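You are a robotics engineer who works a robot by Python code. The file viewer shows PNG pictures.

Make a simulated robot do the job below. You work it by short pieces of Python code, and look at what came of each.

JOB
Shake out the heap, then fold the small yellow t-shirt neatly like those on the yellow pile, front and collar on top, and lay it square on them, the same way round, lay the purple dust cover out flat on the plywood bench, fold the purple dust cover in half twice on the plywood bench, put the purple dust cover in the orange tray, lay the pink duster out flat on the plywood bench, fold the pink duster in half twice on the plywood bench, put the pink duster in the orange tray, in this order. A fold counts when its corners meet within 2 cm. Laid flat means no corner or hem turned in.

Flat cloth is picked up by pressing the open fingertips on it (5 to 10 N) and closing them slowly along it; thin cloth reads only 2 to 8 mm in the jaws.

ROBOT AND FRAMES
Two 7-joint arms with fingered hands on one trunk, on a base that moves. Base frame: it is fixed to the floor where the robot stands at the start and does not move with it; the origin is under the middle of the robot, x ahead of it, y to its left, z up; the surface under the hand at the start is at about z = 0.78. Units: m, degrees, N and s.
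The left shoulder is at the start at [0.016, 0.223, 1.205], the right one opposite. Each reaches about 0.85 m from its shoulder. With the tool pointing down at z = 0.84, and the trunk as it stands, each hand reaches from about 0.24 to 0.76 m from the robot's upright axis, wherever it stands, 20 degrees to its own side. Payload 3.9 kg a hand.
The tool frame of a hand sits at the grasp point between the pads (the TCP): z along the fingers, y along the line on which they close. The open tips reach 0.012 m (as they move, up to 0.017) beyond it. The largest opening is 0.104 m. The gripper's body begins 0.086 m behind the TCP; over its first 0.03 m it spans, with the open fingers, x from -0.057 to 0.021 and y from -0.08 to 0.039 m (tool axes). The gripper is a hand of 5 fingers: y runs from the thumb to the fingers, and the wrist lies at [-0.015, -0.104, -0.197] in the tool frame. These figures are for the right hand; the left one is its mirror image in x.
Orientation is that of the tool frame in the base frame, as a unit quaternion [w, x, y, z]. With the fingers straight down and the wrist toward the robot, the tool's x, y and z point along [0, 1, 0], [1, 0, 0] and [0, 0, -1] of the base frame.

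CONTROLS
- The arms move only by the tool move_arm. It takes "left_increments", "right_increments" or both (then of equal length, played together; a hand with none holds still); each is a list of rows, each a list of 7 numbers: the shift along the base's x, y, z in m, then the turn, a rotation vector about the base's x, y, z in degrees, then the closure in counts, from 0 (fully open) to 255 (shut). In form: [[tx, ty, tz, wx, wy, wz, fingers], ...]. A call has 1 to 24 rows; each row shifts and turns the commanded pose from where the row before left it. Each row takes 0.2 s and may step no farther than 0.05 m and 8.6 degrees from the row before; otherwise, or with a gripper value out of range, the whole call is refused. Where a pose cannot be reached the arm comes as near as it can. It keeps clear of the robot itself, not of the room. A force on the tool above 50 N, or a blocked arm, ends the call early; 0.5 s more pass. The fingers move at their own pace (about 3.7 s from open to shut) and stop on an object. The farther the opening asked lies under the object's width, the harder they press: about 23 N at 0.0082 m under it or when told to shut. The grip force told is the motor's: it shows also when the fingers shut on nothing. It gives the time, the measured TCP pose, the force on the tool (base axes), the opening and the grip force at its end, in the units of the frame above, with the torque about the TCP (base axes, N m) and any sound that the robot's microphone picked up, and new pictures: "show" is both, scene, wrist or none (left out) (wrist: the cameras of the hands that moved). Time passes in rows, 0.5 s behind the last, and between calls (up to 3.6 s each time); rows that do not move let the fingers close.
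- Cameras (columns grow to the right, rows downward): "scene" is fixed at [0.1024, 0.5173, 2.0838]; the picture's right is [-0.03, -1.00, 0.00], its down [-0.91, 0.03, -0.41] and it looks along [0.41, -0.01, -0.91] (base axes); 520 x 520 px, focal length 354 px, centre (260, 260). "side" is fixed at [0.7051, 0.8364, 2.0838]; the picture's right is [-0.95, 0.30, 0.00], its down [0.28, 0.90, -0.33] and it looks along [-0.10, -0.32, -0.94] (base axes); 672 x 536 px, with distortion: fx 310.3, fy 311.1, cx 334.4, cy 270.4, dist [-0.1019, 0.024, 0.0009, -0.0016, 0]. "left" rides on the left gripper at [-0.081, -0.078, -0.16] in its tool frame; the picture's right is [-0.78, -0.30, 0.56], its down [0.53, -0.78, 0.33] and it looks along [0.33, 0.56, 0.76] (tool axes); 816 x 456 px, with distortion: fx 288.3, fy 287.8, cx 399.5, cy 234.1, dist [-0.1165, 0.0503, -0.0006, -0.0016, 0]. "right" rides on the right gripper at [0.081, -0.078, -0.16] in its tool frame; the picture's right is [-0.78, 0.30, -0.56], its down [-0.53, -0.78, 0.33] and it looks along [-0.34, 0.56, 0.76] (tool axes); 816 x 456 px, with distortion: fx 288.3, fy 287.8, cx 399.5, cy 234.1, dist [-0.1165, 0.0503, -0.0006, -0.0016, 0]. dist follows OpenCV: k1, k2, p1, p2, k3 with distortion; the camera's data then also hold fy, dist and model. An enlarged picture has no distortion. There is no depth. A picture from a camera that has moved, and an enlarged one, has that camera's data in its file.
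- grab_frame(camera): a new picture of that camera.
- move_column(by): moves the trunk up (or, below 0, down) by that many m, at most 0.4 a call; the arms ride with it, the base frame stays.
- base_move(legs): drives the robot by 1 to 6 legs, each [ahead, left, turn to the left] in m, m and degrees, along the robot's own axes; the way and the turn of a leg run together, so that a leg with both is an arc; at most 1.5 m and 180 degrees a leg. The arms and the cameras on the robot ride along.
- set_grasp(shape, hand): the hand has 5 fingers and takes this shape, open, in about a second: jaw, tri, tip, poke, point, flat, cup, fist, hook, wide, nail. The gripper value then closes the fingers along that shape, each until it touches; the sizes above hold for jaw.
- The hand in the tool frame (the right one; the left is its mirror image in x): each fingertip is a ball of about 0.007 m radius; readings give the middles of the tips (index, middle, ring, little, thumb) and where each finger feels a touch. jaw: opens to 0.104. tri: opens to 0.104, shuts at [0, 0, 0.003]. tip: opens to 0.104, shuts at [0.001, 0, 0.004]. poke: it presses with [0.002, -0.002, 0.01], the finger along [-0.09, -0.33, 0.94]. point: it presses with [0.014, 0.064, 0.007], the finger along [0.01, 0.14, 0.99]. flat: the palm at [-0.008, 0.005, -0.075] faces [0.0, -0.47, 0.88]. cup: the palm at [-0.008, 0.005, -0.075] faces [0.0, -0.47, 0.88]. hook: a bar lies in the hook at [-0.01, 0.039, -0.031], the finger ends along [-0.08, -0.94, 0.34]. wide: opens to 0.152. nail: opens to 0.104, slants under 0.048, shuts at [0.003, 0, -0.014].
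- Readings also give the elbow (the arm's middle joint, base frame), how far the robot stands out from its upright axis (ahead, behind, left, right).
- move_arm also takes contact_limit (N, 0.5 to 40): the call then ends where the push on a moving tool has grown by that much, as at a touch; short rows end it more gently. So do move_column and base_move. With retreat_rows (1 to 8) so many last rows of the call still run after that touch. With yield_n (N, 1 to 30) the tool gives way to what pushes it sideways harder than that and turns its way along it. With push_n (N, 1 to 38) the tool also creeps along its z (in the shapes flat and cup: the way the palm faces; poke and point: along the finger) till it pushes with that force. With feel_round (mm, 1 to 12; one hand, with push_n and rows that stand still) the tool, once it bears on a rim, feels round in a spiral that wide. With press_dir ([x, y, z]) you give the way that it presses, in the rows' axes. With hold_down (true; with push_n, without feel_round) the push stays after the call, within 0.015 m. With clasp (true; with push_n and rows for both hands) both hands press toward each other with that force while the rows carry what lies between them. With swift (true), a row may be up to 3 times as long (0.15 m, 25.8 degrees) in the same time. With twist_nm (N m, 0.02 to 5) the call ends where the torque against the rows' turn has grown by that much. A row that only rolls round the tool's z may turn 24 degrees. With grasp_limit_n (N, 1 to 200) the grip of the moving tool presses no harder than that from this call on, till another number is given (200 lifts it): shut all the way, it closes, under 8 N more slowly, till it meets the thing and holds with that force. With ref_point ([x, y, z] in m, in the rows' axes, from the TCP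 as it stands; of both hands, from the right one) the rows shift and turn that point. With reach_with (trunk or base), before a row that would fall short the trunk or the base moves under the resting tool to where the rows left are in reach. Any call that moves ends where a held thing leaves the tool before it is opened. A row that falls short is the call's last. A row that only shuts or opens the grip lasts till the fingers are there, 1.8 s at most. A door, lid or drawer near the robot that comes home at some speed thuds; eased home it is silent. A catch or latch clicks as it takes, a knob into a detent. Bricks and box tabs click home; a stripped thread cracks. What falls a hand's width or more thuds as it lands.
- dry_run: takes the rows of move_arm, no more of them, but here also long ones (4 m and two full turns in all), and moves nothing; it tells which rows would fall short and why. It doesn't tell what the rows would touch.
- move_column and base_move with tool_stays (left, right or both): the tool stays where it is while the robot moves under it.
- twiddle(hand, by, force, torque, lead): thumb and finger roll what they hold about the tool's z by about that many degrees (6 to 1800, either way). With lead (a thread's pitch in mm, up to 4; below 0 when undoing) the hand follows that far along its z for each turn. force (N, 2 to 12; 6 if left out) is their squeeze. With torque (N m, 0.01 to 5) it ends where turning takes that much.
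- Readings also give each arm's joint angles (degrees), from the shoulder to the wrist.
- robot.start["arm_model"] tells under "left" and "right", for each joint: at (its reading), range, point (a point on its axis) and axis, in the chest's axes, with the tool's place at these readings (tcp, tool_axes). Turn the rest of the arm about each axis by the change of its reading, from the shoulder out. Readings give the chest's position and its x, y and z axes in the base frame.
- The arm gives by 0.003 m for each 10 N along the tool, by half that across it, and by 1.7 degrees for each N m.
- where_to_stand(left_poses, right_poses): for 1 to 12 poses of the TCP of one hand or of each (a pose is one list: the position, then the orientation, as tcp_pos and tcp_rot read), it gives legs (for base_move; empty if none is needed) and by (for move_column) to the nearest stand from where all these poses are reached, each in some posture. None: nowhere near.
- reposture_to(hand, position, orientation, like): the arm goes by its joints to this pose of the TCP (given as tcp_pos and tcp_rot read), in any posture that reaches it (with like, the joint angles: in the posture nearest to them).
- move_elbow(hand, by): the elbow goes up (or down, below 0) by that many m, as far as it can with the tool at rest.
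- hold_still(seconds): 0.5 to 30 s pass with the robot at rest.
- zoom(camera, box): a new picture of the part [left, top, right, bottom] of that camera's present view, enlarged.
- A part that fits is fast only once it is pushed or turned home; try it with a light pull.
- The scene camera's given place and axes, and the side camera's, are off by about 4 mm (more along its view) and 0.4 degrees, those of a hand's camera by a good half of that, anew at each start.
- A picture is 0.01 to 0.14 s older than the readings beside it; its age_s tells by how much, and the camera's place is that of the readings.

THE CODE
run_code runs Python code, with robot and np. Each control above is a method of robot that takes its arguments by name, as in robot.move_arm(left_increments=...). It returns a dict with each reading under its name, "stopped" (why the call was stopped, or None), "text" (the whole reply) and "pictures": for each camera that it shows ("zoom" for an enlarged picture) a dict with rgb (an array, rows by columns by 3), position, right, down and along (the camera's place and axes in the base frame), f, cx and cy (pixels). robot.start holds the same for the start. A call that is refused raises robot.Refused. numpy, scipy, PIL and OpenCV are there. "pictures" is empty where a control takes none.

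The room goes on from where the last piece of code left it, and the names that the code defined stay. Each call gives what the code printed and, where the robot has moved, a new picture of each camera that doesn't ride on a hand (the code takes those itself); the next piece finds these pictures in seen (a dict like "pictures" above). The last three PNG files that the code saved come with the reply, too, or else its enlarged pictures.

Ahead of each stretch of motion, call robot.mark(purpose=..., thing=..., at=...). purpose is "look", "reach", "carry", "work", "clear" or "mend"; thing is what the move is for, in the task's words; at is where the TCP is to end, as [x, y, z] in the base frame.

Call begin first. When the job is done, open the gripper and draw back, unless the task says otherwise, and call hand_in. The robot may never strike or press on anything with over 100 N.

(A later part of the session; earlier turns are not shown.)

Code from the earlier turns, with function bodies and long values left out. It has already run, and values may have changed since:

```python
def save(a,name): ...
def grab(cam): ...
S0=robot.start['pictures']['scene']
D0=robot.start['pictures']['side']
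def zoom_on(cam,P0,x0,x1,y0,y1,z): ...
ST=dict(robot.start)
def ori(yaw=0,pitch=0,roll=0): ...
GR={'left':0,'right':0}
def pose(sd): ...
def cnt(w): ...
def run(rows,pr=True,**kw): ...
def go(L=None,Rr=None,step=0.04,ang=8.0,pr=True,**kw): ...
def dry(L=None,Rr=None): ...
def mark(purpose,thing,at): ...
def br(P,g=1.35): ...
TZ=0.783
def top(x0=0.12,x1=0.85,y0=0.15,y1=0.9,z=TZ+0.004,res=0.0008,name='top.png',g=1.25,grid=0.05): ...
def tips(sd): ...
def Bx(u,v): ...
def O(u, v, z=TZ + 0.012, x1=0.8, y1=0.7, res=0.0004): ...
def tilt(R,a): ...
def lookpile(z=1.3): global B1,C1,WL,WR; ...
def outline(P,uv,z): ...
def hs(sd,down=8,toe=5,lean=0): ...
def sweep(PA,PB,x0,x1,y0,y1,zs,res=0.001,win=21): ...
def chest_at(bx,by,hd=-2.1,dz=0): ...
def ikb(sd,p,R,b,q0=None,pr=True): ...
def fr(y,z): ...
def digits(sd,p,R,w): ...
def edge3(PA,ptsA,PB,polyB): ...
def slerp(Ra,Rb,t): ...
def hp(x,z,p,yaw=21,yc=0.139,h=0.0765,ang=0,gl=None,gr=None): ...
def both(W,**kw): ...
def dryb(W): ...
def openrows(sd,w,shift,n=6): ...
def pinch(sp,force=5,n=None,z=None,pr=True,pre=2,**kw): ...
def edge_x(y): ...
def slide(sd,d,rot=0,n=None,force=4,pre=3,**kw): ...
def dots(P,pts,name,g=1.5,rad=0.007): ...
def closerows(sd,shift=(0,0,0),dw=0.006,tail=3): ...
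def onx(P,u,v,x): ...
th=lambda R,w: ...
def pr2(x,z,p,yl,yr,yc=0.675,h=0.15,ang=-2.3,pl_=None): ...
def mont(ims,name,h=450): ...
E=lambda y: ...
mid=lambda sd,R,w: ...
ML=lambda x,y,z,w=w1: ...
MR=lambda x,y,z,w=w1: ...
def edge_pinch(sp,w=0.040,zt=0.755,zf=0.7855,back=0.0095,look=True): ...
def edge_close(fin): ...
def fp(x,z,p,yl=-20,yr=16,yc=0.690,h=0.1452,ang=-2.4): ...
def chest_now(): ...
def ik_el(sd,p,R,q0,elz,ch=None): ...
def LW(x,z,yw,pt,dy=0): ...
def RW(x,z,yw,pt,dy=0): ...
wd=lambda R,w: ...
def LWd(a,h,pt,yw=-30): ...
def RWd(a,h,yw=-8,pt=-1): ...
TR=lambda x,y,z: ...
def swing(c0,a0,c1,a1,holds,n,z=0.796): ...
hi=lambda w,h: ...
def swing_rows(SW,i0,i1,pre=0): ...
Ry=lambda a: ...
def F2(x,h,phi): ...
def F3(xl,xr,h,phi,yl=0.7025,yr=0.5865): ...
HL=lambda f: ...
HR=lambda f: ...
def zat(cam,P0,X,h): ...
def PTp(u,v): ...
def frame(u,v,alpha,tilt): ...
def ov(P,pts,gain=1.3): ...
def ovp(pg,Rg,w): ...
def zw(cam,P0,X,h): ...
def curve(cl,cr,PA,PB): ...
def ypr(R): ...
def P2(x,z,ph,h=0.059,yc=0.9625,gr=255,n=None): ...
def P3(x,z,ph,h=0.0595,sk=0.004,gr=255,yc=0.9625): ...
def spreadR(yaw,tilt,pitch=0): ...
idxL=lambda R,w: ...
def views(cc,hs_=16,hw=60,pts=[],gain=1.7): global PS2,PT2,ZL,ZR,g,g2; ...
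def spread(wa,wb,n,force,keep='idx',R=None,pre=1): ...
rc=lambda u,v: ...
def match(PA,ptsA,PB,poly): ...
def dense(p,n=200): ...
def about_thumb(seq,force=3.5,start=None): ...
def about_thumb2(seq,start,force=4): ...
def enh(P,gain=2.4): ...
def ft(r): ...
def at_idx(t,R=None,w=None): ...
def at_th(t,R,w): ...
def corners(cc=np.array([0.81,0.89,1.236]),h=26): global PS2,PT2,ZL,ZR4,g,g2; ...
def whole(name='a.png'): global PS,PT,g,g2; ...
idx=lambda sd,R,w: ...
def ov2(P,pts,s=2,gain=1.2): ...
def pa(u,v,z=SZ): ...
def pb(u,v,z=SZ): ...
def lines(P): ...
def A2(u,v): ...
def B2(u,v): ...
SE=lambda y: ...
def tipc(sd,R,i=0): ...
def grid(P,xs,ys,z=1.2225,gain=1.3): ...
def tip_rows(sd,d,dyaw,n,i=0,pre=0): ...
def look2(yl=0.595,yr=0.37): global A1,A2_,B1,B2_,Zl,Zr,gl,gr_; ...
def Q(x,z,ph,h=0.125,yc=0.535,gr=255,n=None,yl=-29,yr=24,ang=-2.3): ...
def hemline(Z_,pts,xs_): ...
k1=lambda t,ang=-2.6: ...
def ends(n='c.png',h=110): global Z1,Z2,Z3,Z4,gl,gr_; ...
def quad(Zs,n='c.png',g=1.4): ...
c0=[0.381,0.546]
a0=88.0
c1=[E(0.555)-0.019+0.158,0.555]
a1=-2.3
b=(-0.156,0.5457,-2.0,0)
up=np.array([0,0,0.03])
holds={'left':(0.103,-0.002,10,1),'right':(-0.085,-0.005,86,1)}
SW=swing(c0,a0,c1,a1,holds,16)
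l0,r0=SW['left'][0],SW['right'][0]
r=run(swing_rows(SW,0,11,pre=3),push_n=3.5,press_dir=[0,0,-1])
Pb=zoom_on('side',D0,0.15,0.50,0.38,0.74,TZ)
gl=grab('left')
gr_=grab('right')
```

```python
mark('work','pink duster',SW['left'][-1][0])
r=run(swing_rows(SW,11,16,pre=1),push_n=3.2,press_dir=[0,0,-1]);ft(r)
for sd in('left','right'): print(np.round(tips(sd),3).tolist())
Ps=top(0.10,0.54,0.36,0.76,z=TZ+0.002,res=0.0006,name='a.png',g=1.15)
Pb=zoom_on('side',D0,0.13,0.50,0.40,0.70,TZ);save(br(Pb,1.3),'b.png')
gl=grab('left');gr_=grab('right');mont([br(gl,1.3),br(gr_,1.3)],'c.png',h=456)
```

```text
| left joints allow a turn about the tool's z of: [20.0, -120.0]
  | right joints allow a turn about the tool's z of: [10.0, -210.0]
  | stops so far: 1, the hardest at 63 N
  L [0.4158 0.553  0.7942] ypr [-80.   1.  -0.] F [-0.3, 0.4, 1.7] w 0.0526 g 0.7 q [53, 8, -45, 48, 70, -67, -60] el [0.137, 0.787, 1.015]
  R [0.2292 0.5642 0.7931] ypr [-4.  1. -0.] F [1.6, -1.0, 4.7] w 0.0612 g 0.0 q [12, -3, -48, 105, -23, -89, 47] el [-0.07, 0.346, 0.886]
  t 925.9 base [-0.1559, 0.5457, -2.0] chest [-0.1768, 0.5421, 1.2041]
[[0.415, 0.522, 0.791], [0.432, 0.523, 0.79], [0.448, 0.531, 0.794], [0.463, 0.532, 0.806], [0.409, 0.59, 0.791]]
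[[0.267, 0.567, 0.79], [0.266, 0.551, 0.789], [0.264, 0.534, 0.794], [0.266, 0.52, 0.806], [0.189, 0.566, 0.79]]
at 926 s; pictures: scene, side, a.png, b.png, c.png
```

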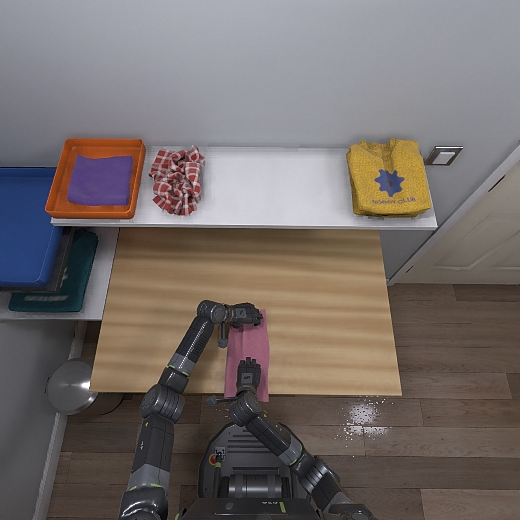

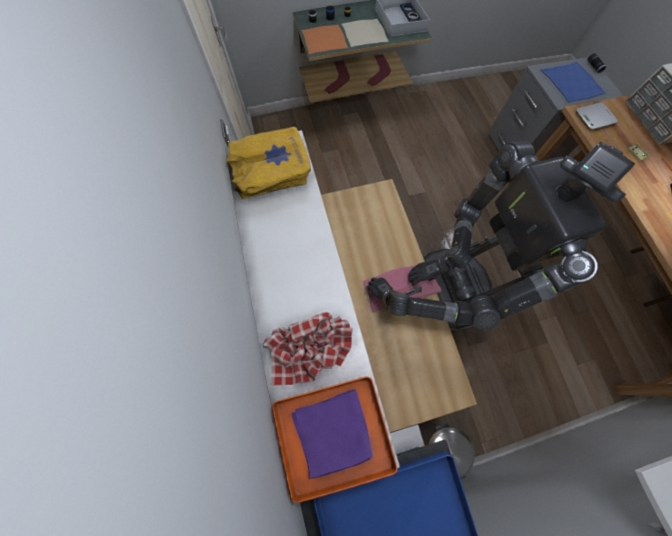

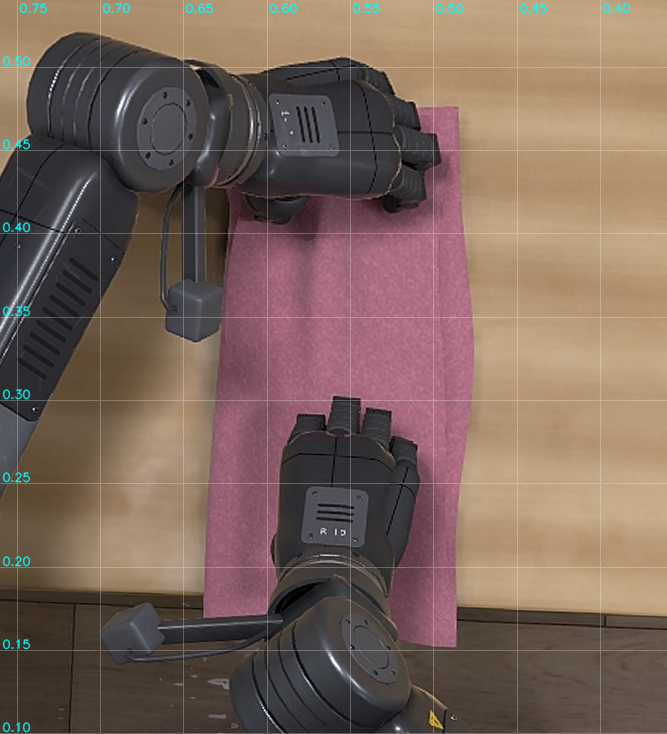

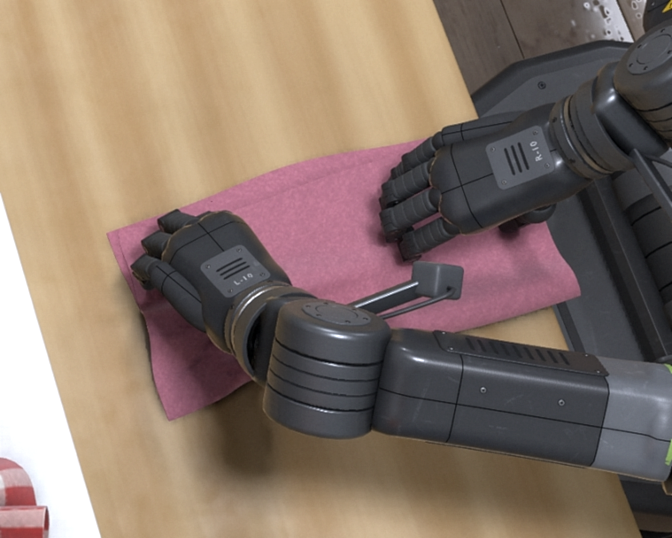

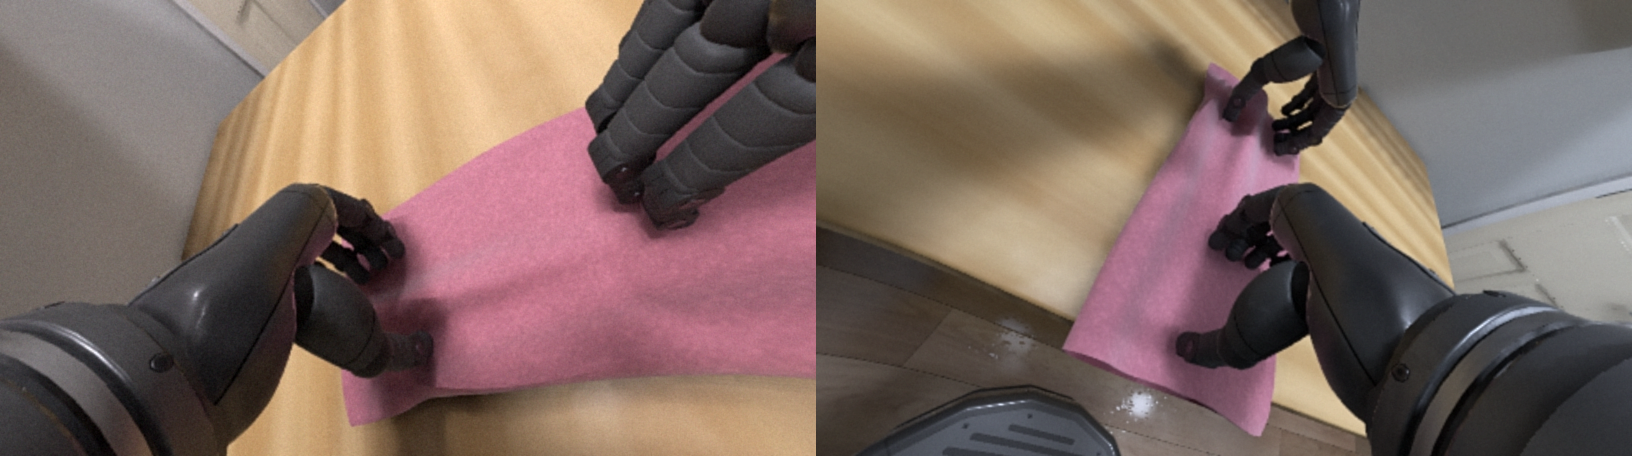

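```python
gL,gR=GR['left'],GR['right']
mark('clear','pink duster',pose('left')[0]+[0,0,0.04])
r=run({'left_increments':[[0,0,0.001,0,0,0,gL]]*3+[[0,0,0.008,0,0,0,gL],[0,0,0.015,0,0,0,gL]],'right_increments':[[0,0,0.001,0,0,0,gR]]*3+[[0,0,0.008,0,0,0,gR],[0,0,0.015,0,0,0,gR]]},pr=False)
WL=[([0.30,0.66,0.87],ori(-32,12),cnt(0.06),9)];WR=[([0.185,0.47,0.85],ori(18,25),cnt(0.06),9)]
dry(WL,WR)
mark('reach','pink duster',WL[0][0])
r=go(WL,WR)
Ps=top(0.10,0.54,0.42,0.72,z=TZ+0.003,res=0.0005,name='a.png',g=1.15)
Pb=zoom_on('side',D0,0.13,0.50,0.44,0.68,TZ);save(br(Pb,1.3),'b.png')
gl=grab('left');gr_=grab('right');mont([br(gl,1.3),br(gr_,1.3)],'c.png',h=456)
```

```text
every row is in reach
  | left joints allow a turn about the tool's z of: [210.0, -100.0]
  | right joints allow a turn about the tool's z of: [50.0, -310.0]
  | stops so far: 1, the hardest at 63 N
  L [0.2998 0.6591 0.8703] ypr [-32.  12.  -0.] F [0.0, -0.1, 0.6] w 0.0602 g 0.0 q [18, 34, -29, 119, 32, -63, 12] el [-0.03, 0.937, 0.944]
  R [0.1838 0.4692 0.8491] ypr [18. 25.  0.] F [0.1, 0.0, -0.4] w 0.0605 g 0.1 q [2, 34, -51, 134, -21, -59, 48] el [-0.136, 0.146, 0.924]
  t 930.8 base [-0.1559, 0.5457, -2.0] chest [-0.1782, 0.5419, 1.2038]
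at 931 s; pictures: scene, side, a.png, b.png, c.png
```

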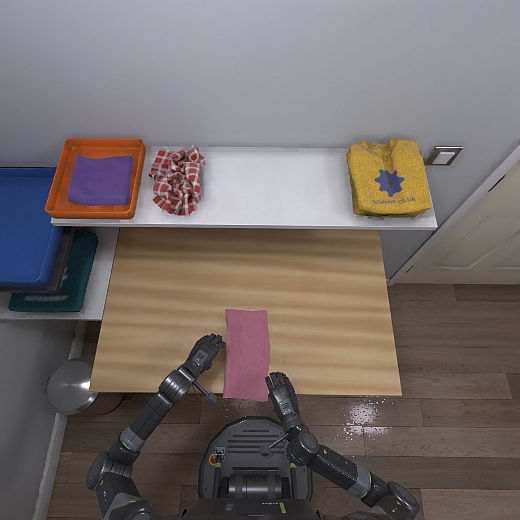

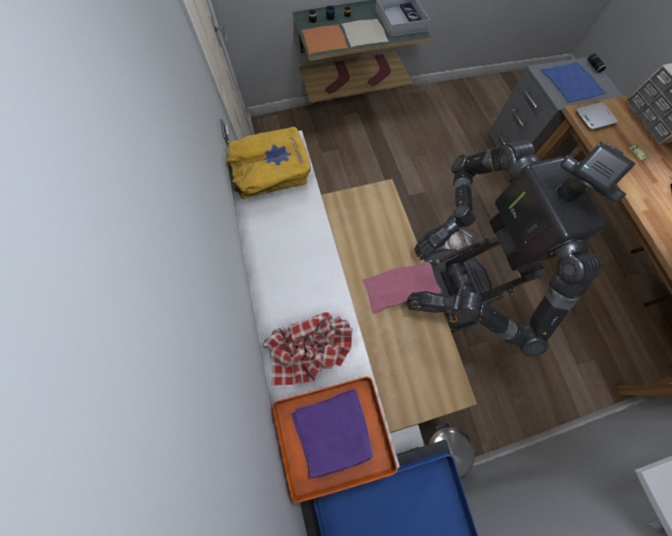

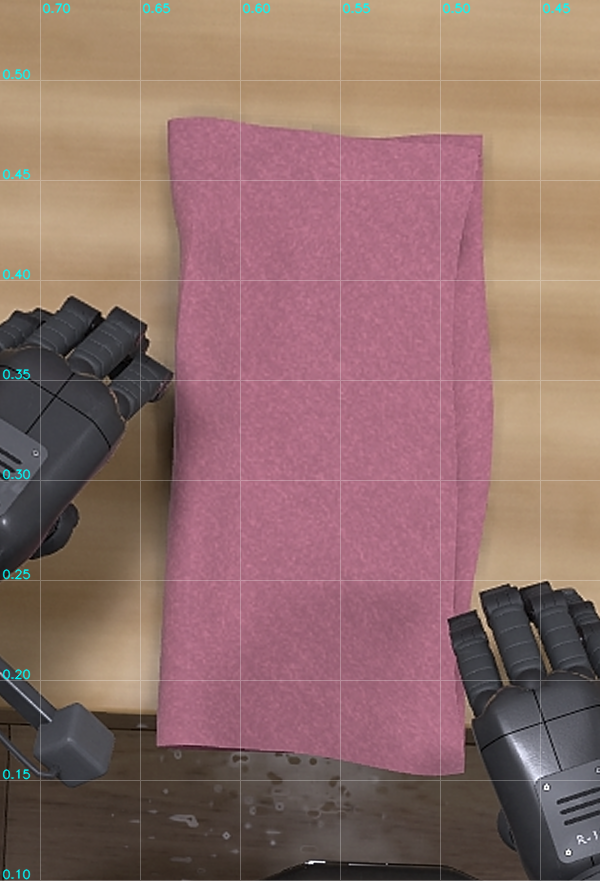

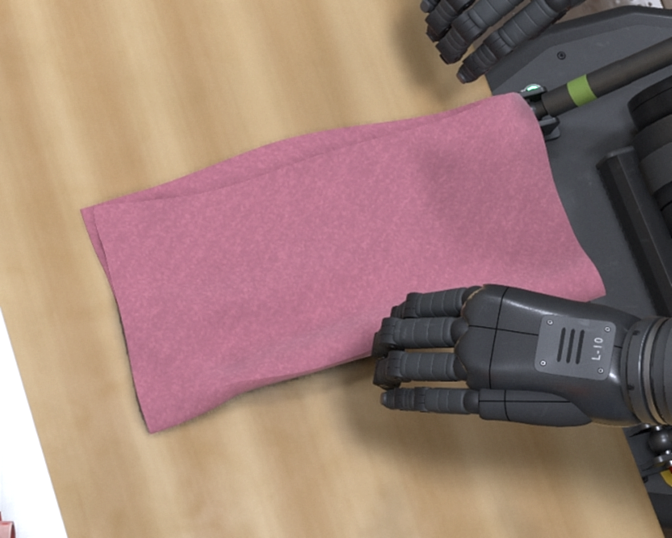

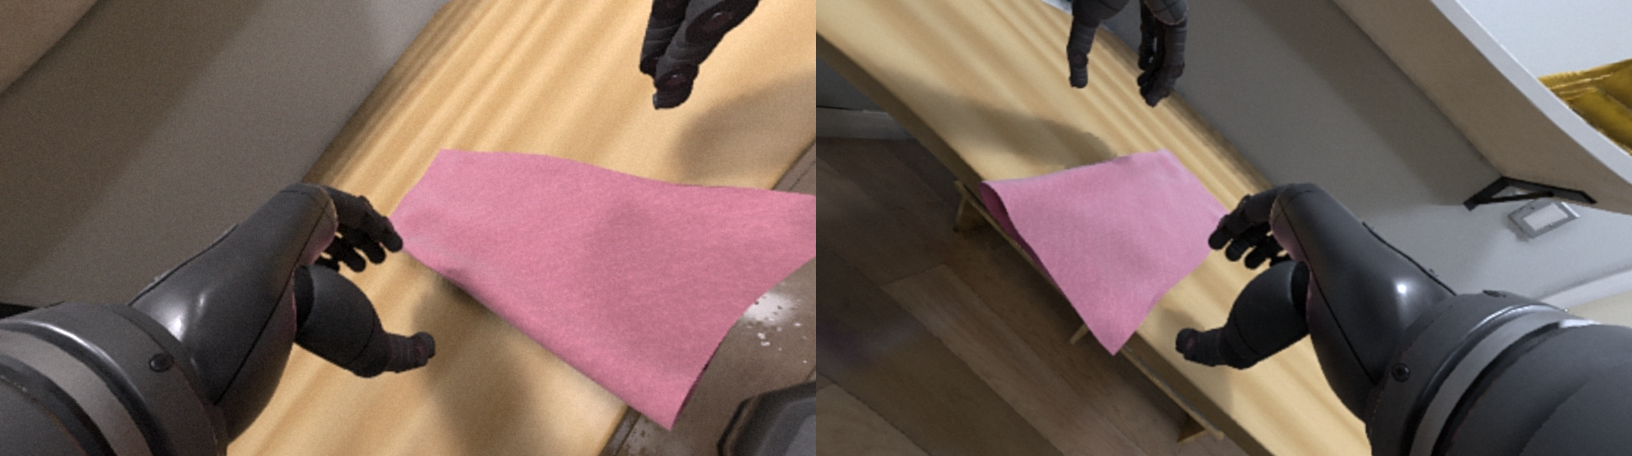

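```python
Z1=zw('right',gr_,[0.17,0.62,0.785],60);Z2=zw('right',gr_,[0.16,0.50,0.78],70);Z3=zw('left',gl,[0.17,0.62,0.785],80);Z4=zat('side',D0,[0.165,0.56,0.785],26)
def mk(P,pts,g=1.4):
    Q_=dict(P);Q_['rgb']=ov(P,pts,1.0);return Q_
ep=[([E(y),y,TZ],(0,255,0)) for y in np.arange(0.46,0.68,0.02)]
quad([mk(Z1,ep),mk(Z2,ep),mk(Z3,ep),mk(Z4,ep)])
A1=zat('scene',S0,[0.165,0.56,0.785],28);save(br(mk(A1,ep),1.4),'a.png')
```

```text
at 931 s; pictures: c.png, a.png
```

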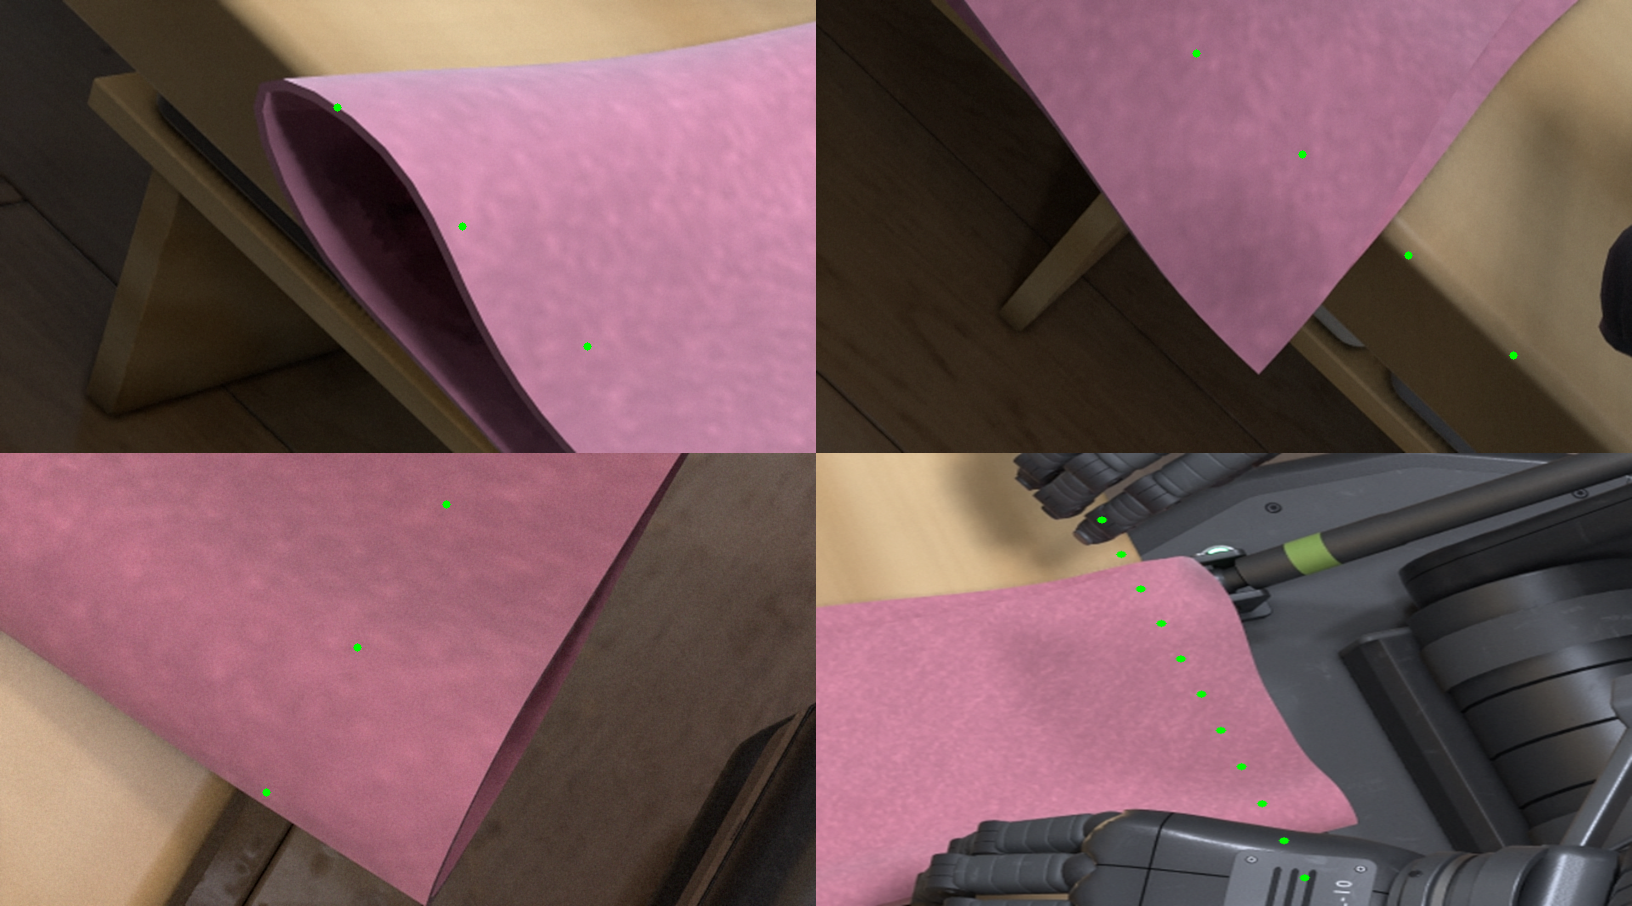

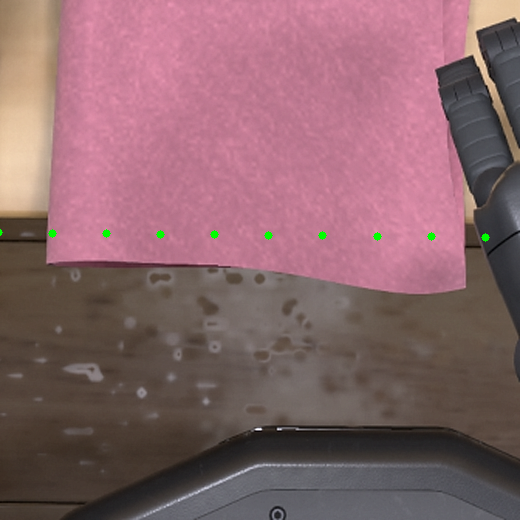

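```python
RL=ori(-26,58);RR=ori(23,58);w_=0.058;yL,yR=0.616,0.509
preL=at_th([E(yL)-0.0085,yL,0.752],RL,w_);preR=at_th([E(yR)-0.0085,yR,0.746],RR,w_)
WL=[(at_th([0.185,0.64,0.825],ori(-27,38),w_),ori(-27,38),cnt(w_),6),(at_th([0.14,0.625,0.795],ori(-26,53),w_),ori(-26,53),cnt(w_),4),(at_th([0.142,0.622,0.757],RL,w_),RL,cnt(w_),3),(preL,RL,cnt(w_),3)]
WR=[(at_th([0.135,0.48,0.805],ori(21,45),w_),ori(21,45),cnt(w_),6),(at_th([0.125,0.495,0.775],ori(23,56),w_),ori(23,56),cnt(w_),4),(at_th([0.13,0.503,0.748],RR,w_),RR,cnt(w_),3),(preR,RR,cnt(w_),3)]
dry(WL,WR)
for sd,W_ in(('left',WL),('right',WR)):
    q=np.array(ST[sd+'_joint angles'])
    for w in W_: q=ikb(sd,w[0],w[1],b,q0=q)
```

```text
every row is in reach
l [0.209 0.628 0.85 ] [-20, 27, -23, 128, -6, -24, 21] err 0.0 0.0 el [-0.22  0.91  0.92] wr [0.03 0.73 0.94]
l [0.157 0.617 0.826] [-36, 14, -16, 118, -14, 11, 15] err 0.0 0.0 el [-0.3   0.84  0.94] wr [-0.03  0.73  0.86]
l [0.157 0.615 0.789] [-33, 12, -16, 106, -9, 25, 9] err 0.0 0.0 el [-0.29  0.83  0.93] wr [-0.04  0.73  0.81]
l [0.183 0.609 0.784] [-28, 13, -19, 103, -4, 23, 5] err 0.0 0.0 el [-0.27  0.83  0.91] wr [-0.01  0.72  0.8 ]
r [0.157 0.488 0.833] [-17, 30, -46, 123, -70, -30, 78] err 0.0 0.0 el [-0.23  0.17  0.92] wr [-0.04  0.4   0.9 ]
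r [0.141 0.502 0.807] [-7, 35, -63, 110, -103, -45, 114] err 0.0 0.0 el [-0.18  0.14  0.93] wr [-0.06  0.4   0.83]
r [0.145 0.509 0.78 ] [1, 34, -73, 102, -104, -53, 120] err 0.0 0.0 el [-0.15  0.15  0.92] wr [-0.05  0.41  0.8 ]
r [0.179 0.515 0.778] [6, 32, -75, 99, -100, -52, 120] err 0.0 0.0 el [-0.12  0.16  0.92] wr [-0.02  0.41  0.79]
at 931 s; pictures: scene, side
```

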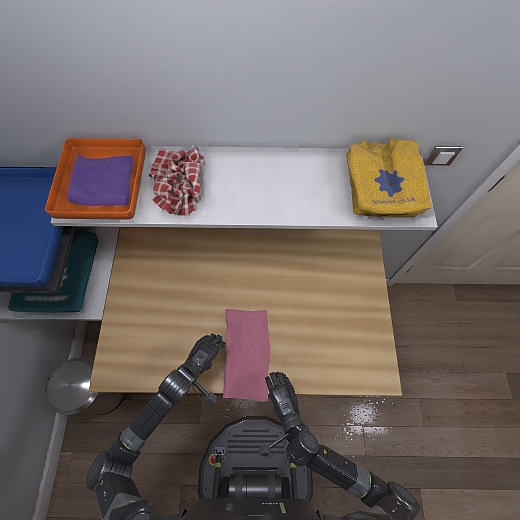

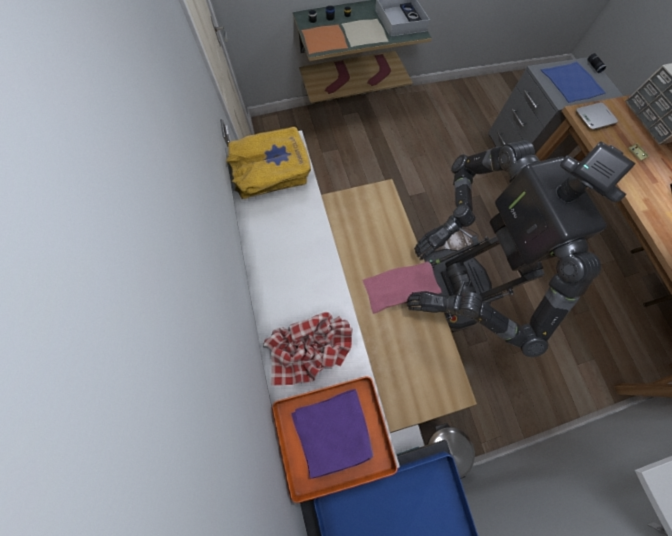

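```python
k2=lambda t,ang=-3.0: dict(h=0.054,yc=0.5625-0.0075*t,yl=-26,yr=23,ang=ang)
F2=[Q(0.19,0.822,8,**k2(0.1)),Q(0.24,0.872,28,**k2(0.3)),Q(0.295,0.918,48,**k2(0.5)),Q(0.32,0.93,56,**k2(0.6)),Q(0.36,0.90,66,**k2(0.7)),Q(0.395,0.868,74,**k2(0.9)),Q(0.425,0.84,79,**k2(1))]
F2e=Q(0.455,0.812,80,**k2(1));F2f=Q(0.475,0.815,80,**k2(1))
dry([w[:3] for w in WL]+[w[0] for w in F2+[F2e,F2f]],[w[:3] for w in WR]+[w[1] for w in F2+[F2e,F2f]])
for w in F2+[F2e,F2f]: q=ikb('right',w[1][0],w[1][1],b,q0=q)
```

```text
every row is in reach
r [0.187 0.508 0.822] [2, 35, -65, 114, -80, -42, 102] err 0.0 0.0 el [-0.14  0.14  0.93] wr [-0.01  0.41  0.87]
r [0.237 0.506 0.872] [17, 35, -59, 126, -20, -51, 67] err 0.0 0.0 el [-0.07  0.14  0.94] wr [0.07 0.41 0.98]
r [0.292 0.505 0.918] [40, 32, -56, 119, 23, -67, 58] err 0.0 0.0 el [0.04 0.15 0.99] wr [0.17 0.4  1.08]
r [0.317 0.504 0.93 ] [49, 31, -56, 111, 37, -69, 57] err 0.0 0.0 el [0.07 0.15 1.02] wr [0.22 0.4  1.1 ]
r [0.357 0.503 0.9  ] [55, 27, -59, 94, 50, -67, 50] err 0.0 0.0 el [0.1  0.18 1.03] wr [0.29 0.4  1.09]
r [0.392 0.502 0.868] [59, 20, -61, 75, 60, -65, 40] err 0.0 0.0 el [0.12 0.21 1.04] wr [0.35 0.4  1.06]
r [0.422 0.501 0.84 ] [61, 13, -61, 55, 66, -64, 29] err 0.0 0.0 el [0.14 0.25 1.05] wr [0.4  0.4  1.04]
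r [0.452 0.501 0.812] [64, 3, -57, 32, 68, -61, 15] err 0.0 0.0 el [0.15 0.3  1.06] wr [0.43 0.4  1.01]
r [0.472 0.501 0.815] [71, -7, -49, 7, 68, -58, 0] err 0.002 0.4 el [0.16 0.36 1.1 ] wr [0.45 0.4  1.01]
at 931 s; pictures: scene, side
```

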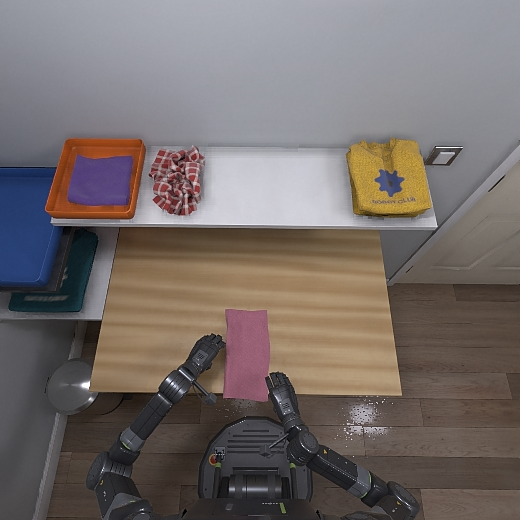

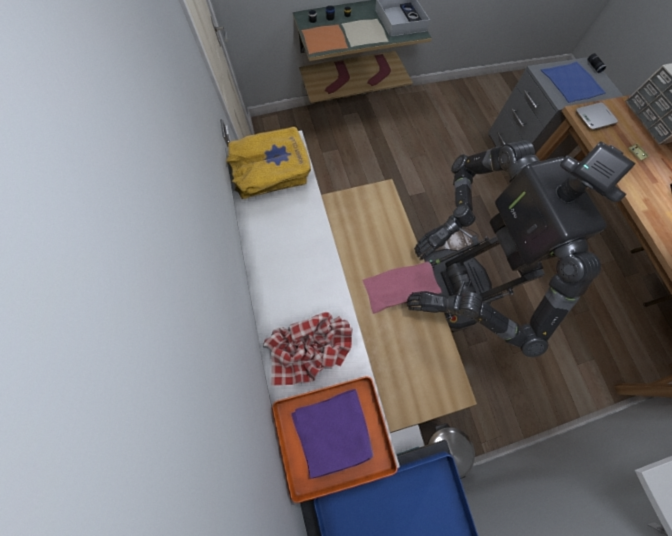

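```python
mark('reach','pink duster',preL)
r=go(WL,WR);ft(r)
for sd in('left','right'): print(np.round(tips(sd),3).tolist())
gl=grab('left');gr_=grab('right')
Z1=zw('left',gl,[0.17,0.61,0.775],110);Z2=zw('right',gr_,[0.16,0.51,0.775],110);Z3=zw('right',gr_,[0.17,0.61,0.775],110);Z4=zw('left',gl,[0.16,0.51,0.775],110)
quad([Z1,Z2,Z3,Z4])
Ps=top(0.10,0.54,0.42,0.72,z=TZ+0.003,res=0.0005,name='a.png',g=1.15)
```

```text
| left joints allow a turn about the tool's z of: [90.0, -20.0]
  | right joints allow a turn about the tool's z of: [40.0, -270.0]
  | stops so far: 1, the hardest at 63 N
  L [0.183  0.6086 0.7838] ypr [-25.  58.  -1.] F [-0.9, -0.3, 0.6] w 0.0578 g 0.1 q [-28, 10, -16, 103, -11, 23, 12] el [-0.272, 0.821, 0.913]
  R [0.179  0.5155 0.778 ] ypr [23. 58.  0.] F [0.1, 0.1, -0.6] w 0.0581 g 0.1 q [-9, 26, -53, 99, -117, -37, 128] el [-0.19, 0.19, 0.904]
  t 934.9 base [-0.156, 0.5457, -2.0] chest [-0.1801, 0.5416, 1.2033]
[[0.2, 0.594, 0.812], [0.208, 0.608, 0.812], [0.213, 0.625, 0.815], [0.21, 0.642, 0.822], [0.167, 0.616, 0.751]]
[[0.197, 0.529, 0.806], [0.204, 0.514, 0.807], [0.208, 0.498, 0.81], [0.204, 0.48, 0.817], [0.164, 0.509, 0.746]]
at 935 s; pictures: scene, side, c.png, a.png
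```

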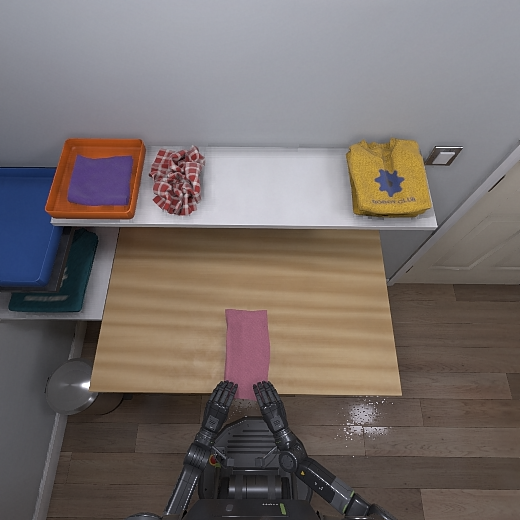

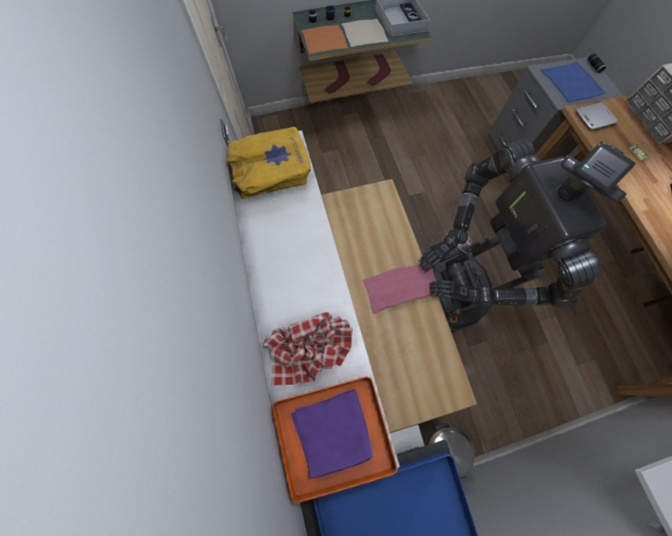

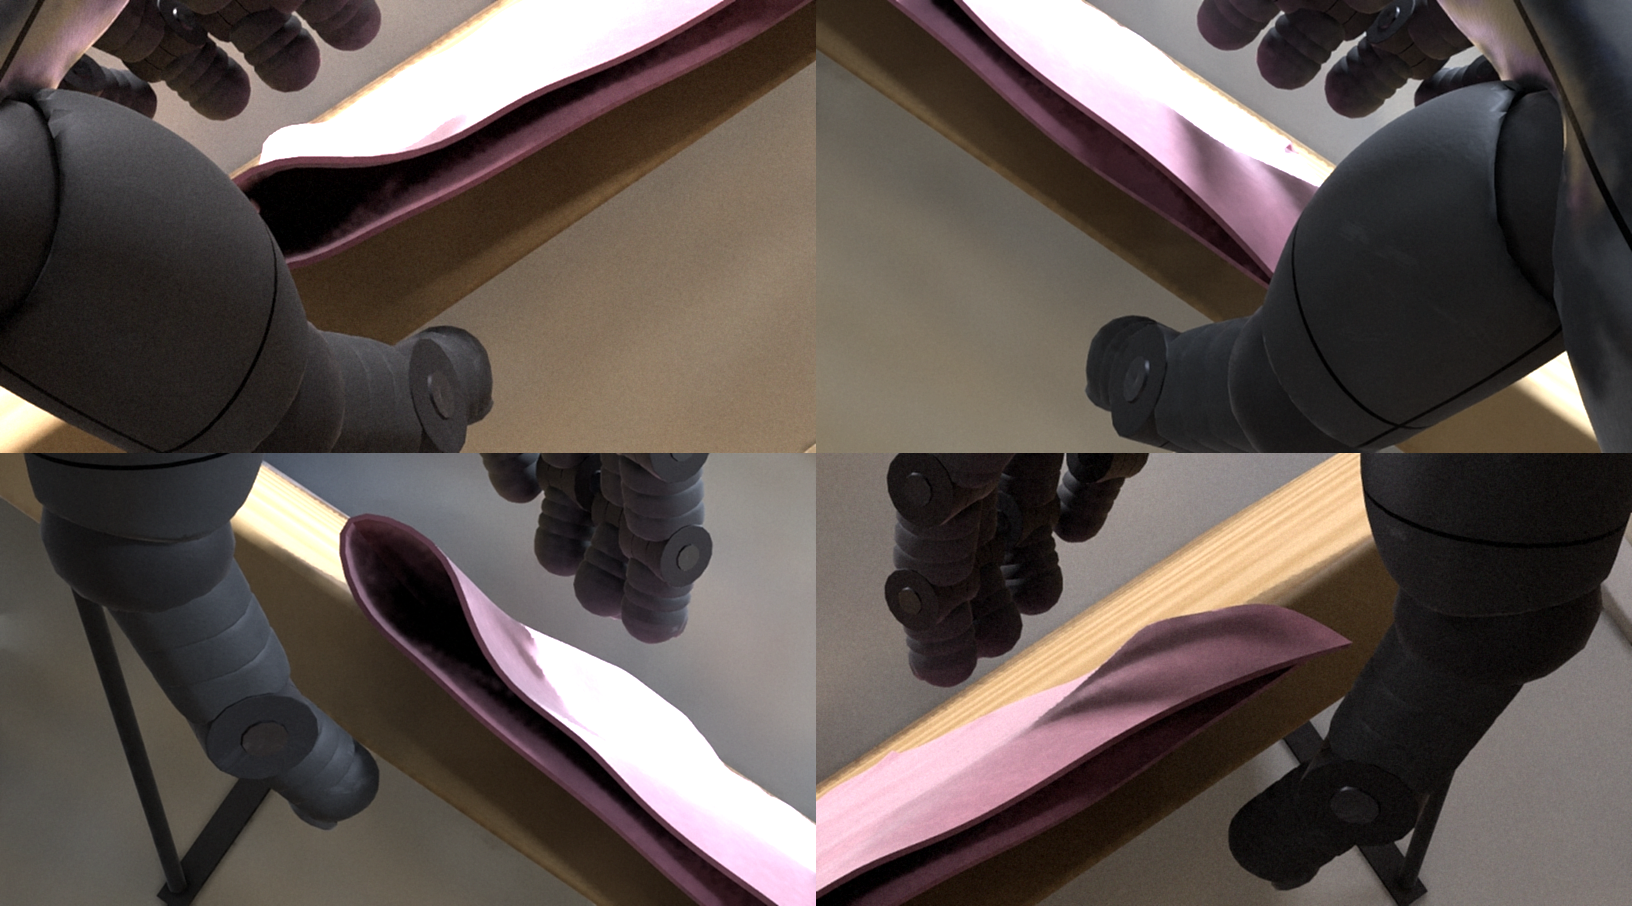

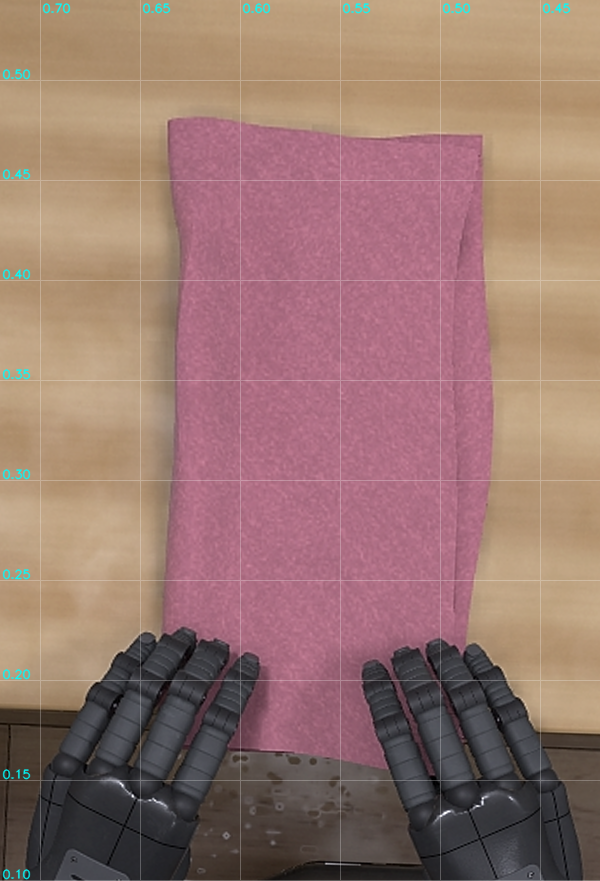

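```python
print([z['rgb'].shape for z in (Z1,Z2,Z3,Z4)])
print('bottom hem right');edge3(Z2,[(1100-816,178),(1160-816,213),(1220-816,250),(1262-816,280)],Z4,[(900-816,900-453),(1000-816,842-453),(1100-816,783-453),(1170-816,745-453),(1240-816,697-453),(1290-816,668-453)])
print('top hem right');edge3(Z2,[(1160-816,175),(1220-816,222),(1262-816,268)],Z4,[(900-816,848-453),(1000-816,790-453),(1080-816,742-453),(1170-816,700-453),(1270-816,668-453),(1350-816,645-453)])
print('bottom hem left');edge3(Z1,[(295,264),(350,243),(420,208)],Z3,[(345,560-453),(360,600-453),(420,668-453),(500,745-453),(600,825-453)])
print(E(0.509),E(0.616))
```

```text
[(453, 816, 3), (453, 816, 3), (453, 816, 3), (453, 816, 3)]
bottom hem right
(284, 178) [0.149 0.531 0.772] [0.0005, 0.0005] [341. 299.]
(344, 213) [0.157 0.52  0.771] [0.0, 0.0] [374. 278.]
(404, 250) [0.157 0.508 0.771] [0.0002, 0.0002] [424. 244.]
(446, 280) [0.171 0.498 0.768] [0.0004, 0.0004] [432. 240.]
top hem right
(344, 175) [0.139 0.523 0.778] [0.0, 0.0] [392. 235.]
(404, 222) [0.16  0.51  0.774] [0.0, 0.0] [392. 235.]
(446, 268) [0.162 0.5   0.772] [0.0, 0.0] [439. 220.]
bottom hem left
(295, 264) [0.196 0.633 0.776] [0.0, 0.0] [397. 189.]
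(350, 243) [0.196 0.622 0.773] [0.0, 0.0] [432. 227.]
(420, 208) [0.18  0.607 0.774] [0.0, 0.0] [459. 253.]
0.17224953271028037 0.17654953271028034
at 935 s; pictures: none, as the robot has not moved
```

```python
fin={'left':at_th([E(yL)-0.0075,yL,0.785],RL,0.004),'right':at_th([E(yR)-0.009,yR,0.785],RR,0.004)}
mark('reach','pink duster',fin['left'])
r=edge_close(fin);ft(r)
for sd in('left','right'): print(np.round(tips(sd),3).tolist())
ends(h=100)
Ps=top(0.10,0.54,0.42,0.72,z=TZ+0.003,res=0.0005,name='a.png',g=1.15)
dryb(F2+[F2e])
```

```text
| left joints allow a turn about the tool's z of: [80.0, -20.0]
  | right joints allow a turn about the tool's z of: [40.0, -260.0]
  | stops so far: 1, the hardest at 63 N
  L [0.1714 0.6157 0.7933] ypr [-25.  58.  -1.] F [-0.6, -0.5, 0.9] w 0.0 g 22.9 q [-31, 11, -16, 106, -11, 23, 12] el [-0.284, 0.828, 0.92]
  R [0.1654 0.5103 0.795 ] ypr [23. 58.  0.] F [0.4, 0.3, 0.0] w 0.0 g 23.3 q [-12, 28, -52, 104, -116, -36, 125] el [-0.204, 0.181, 0.911]
  t 938.3 base [-0.1559, 0.5457, -2.0] chest [-0.1803, 0.5416, 1.2034]
[[0.174, 0.607, 0.795], [0.181, 0.622, 0.794], [0.183, 0.641, 0.793], [0.181, 0.658, 0.801], [0.171, 0.616, 0.785]]
[[0.17, 0.518, 0.797], [0.177, 0.5, 0.796], [0.178, 0.486, 0.795], [0.174, 0.467, 0.803], [0.164, 0.51, 0.786]]
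every row is in reach
at 938 s; pictures: scene, side, c.png, a.png
```

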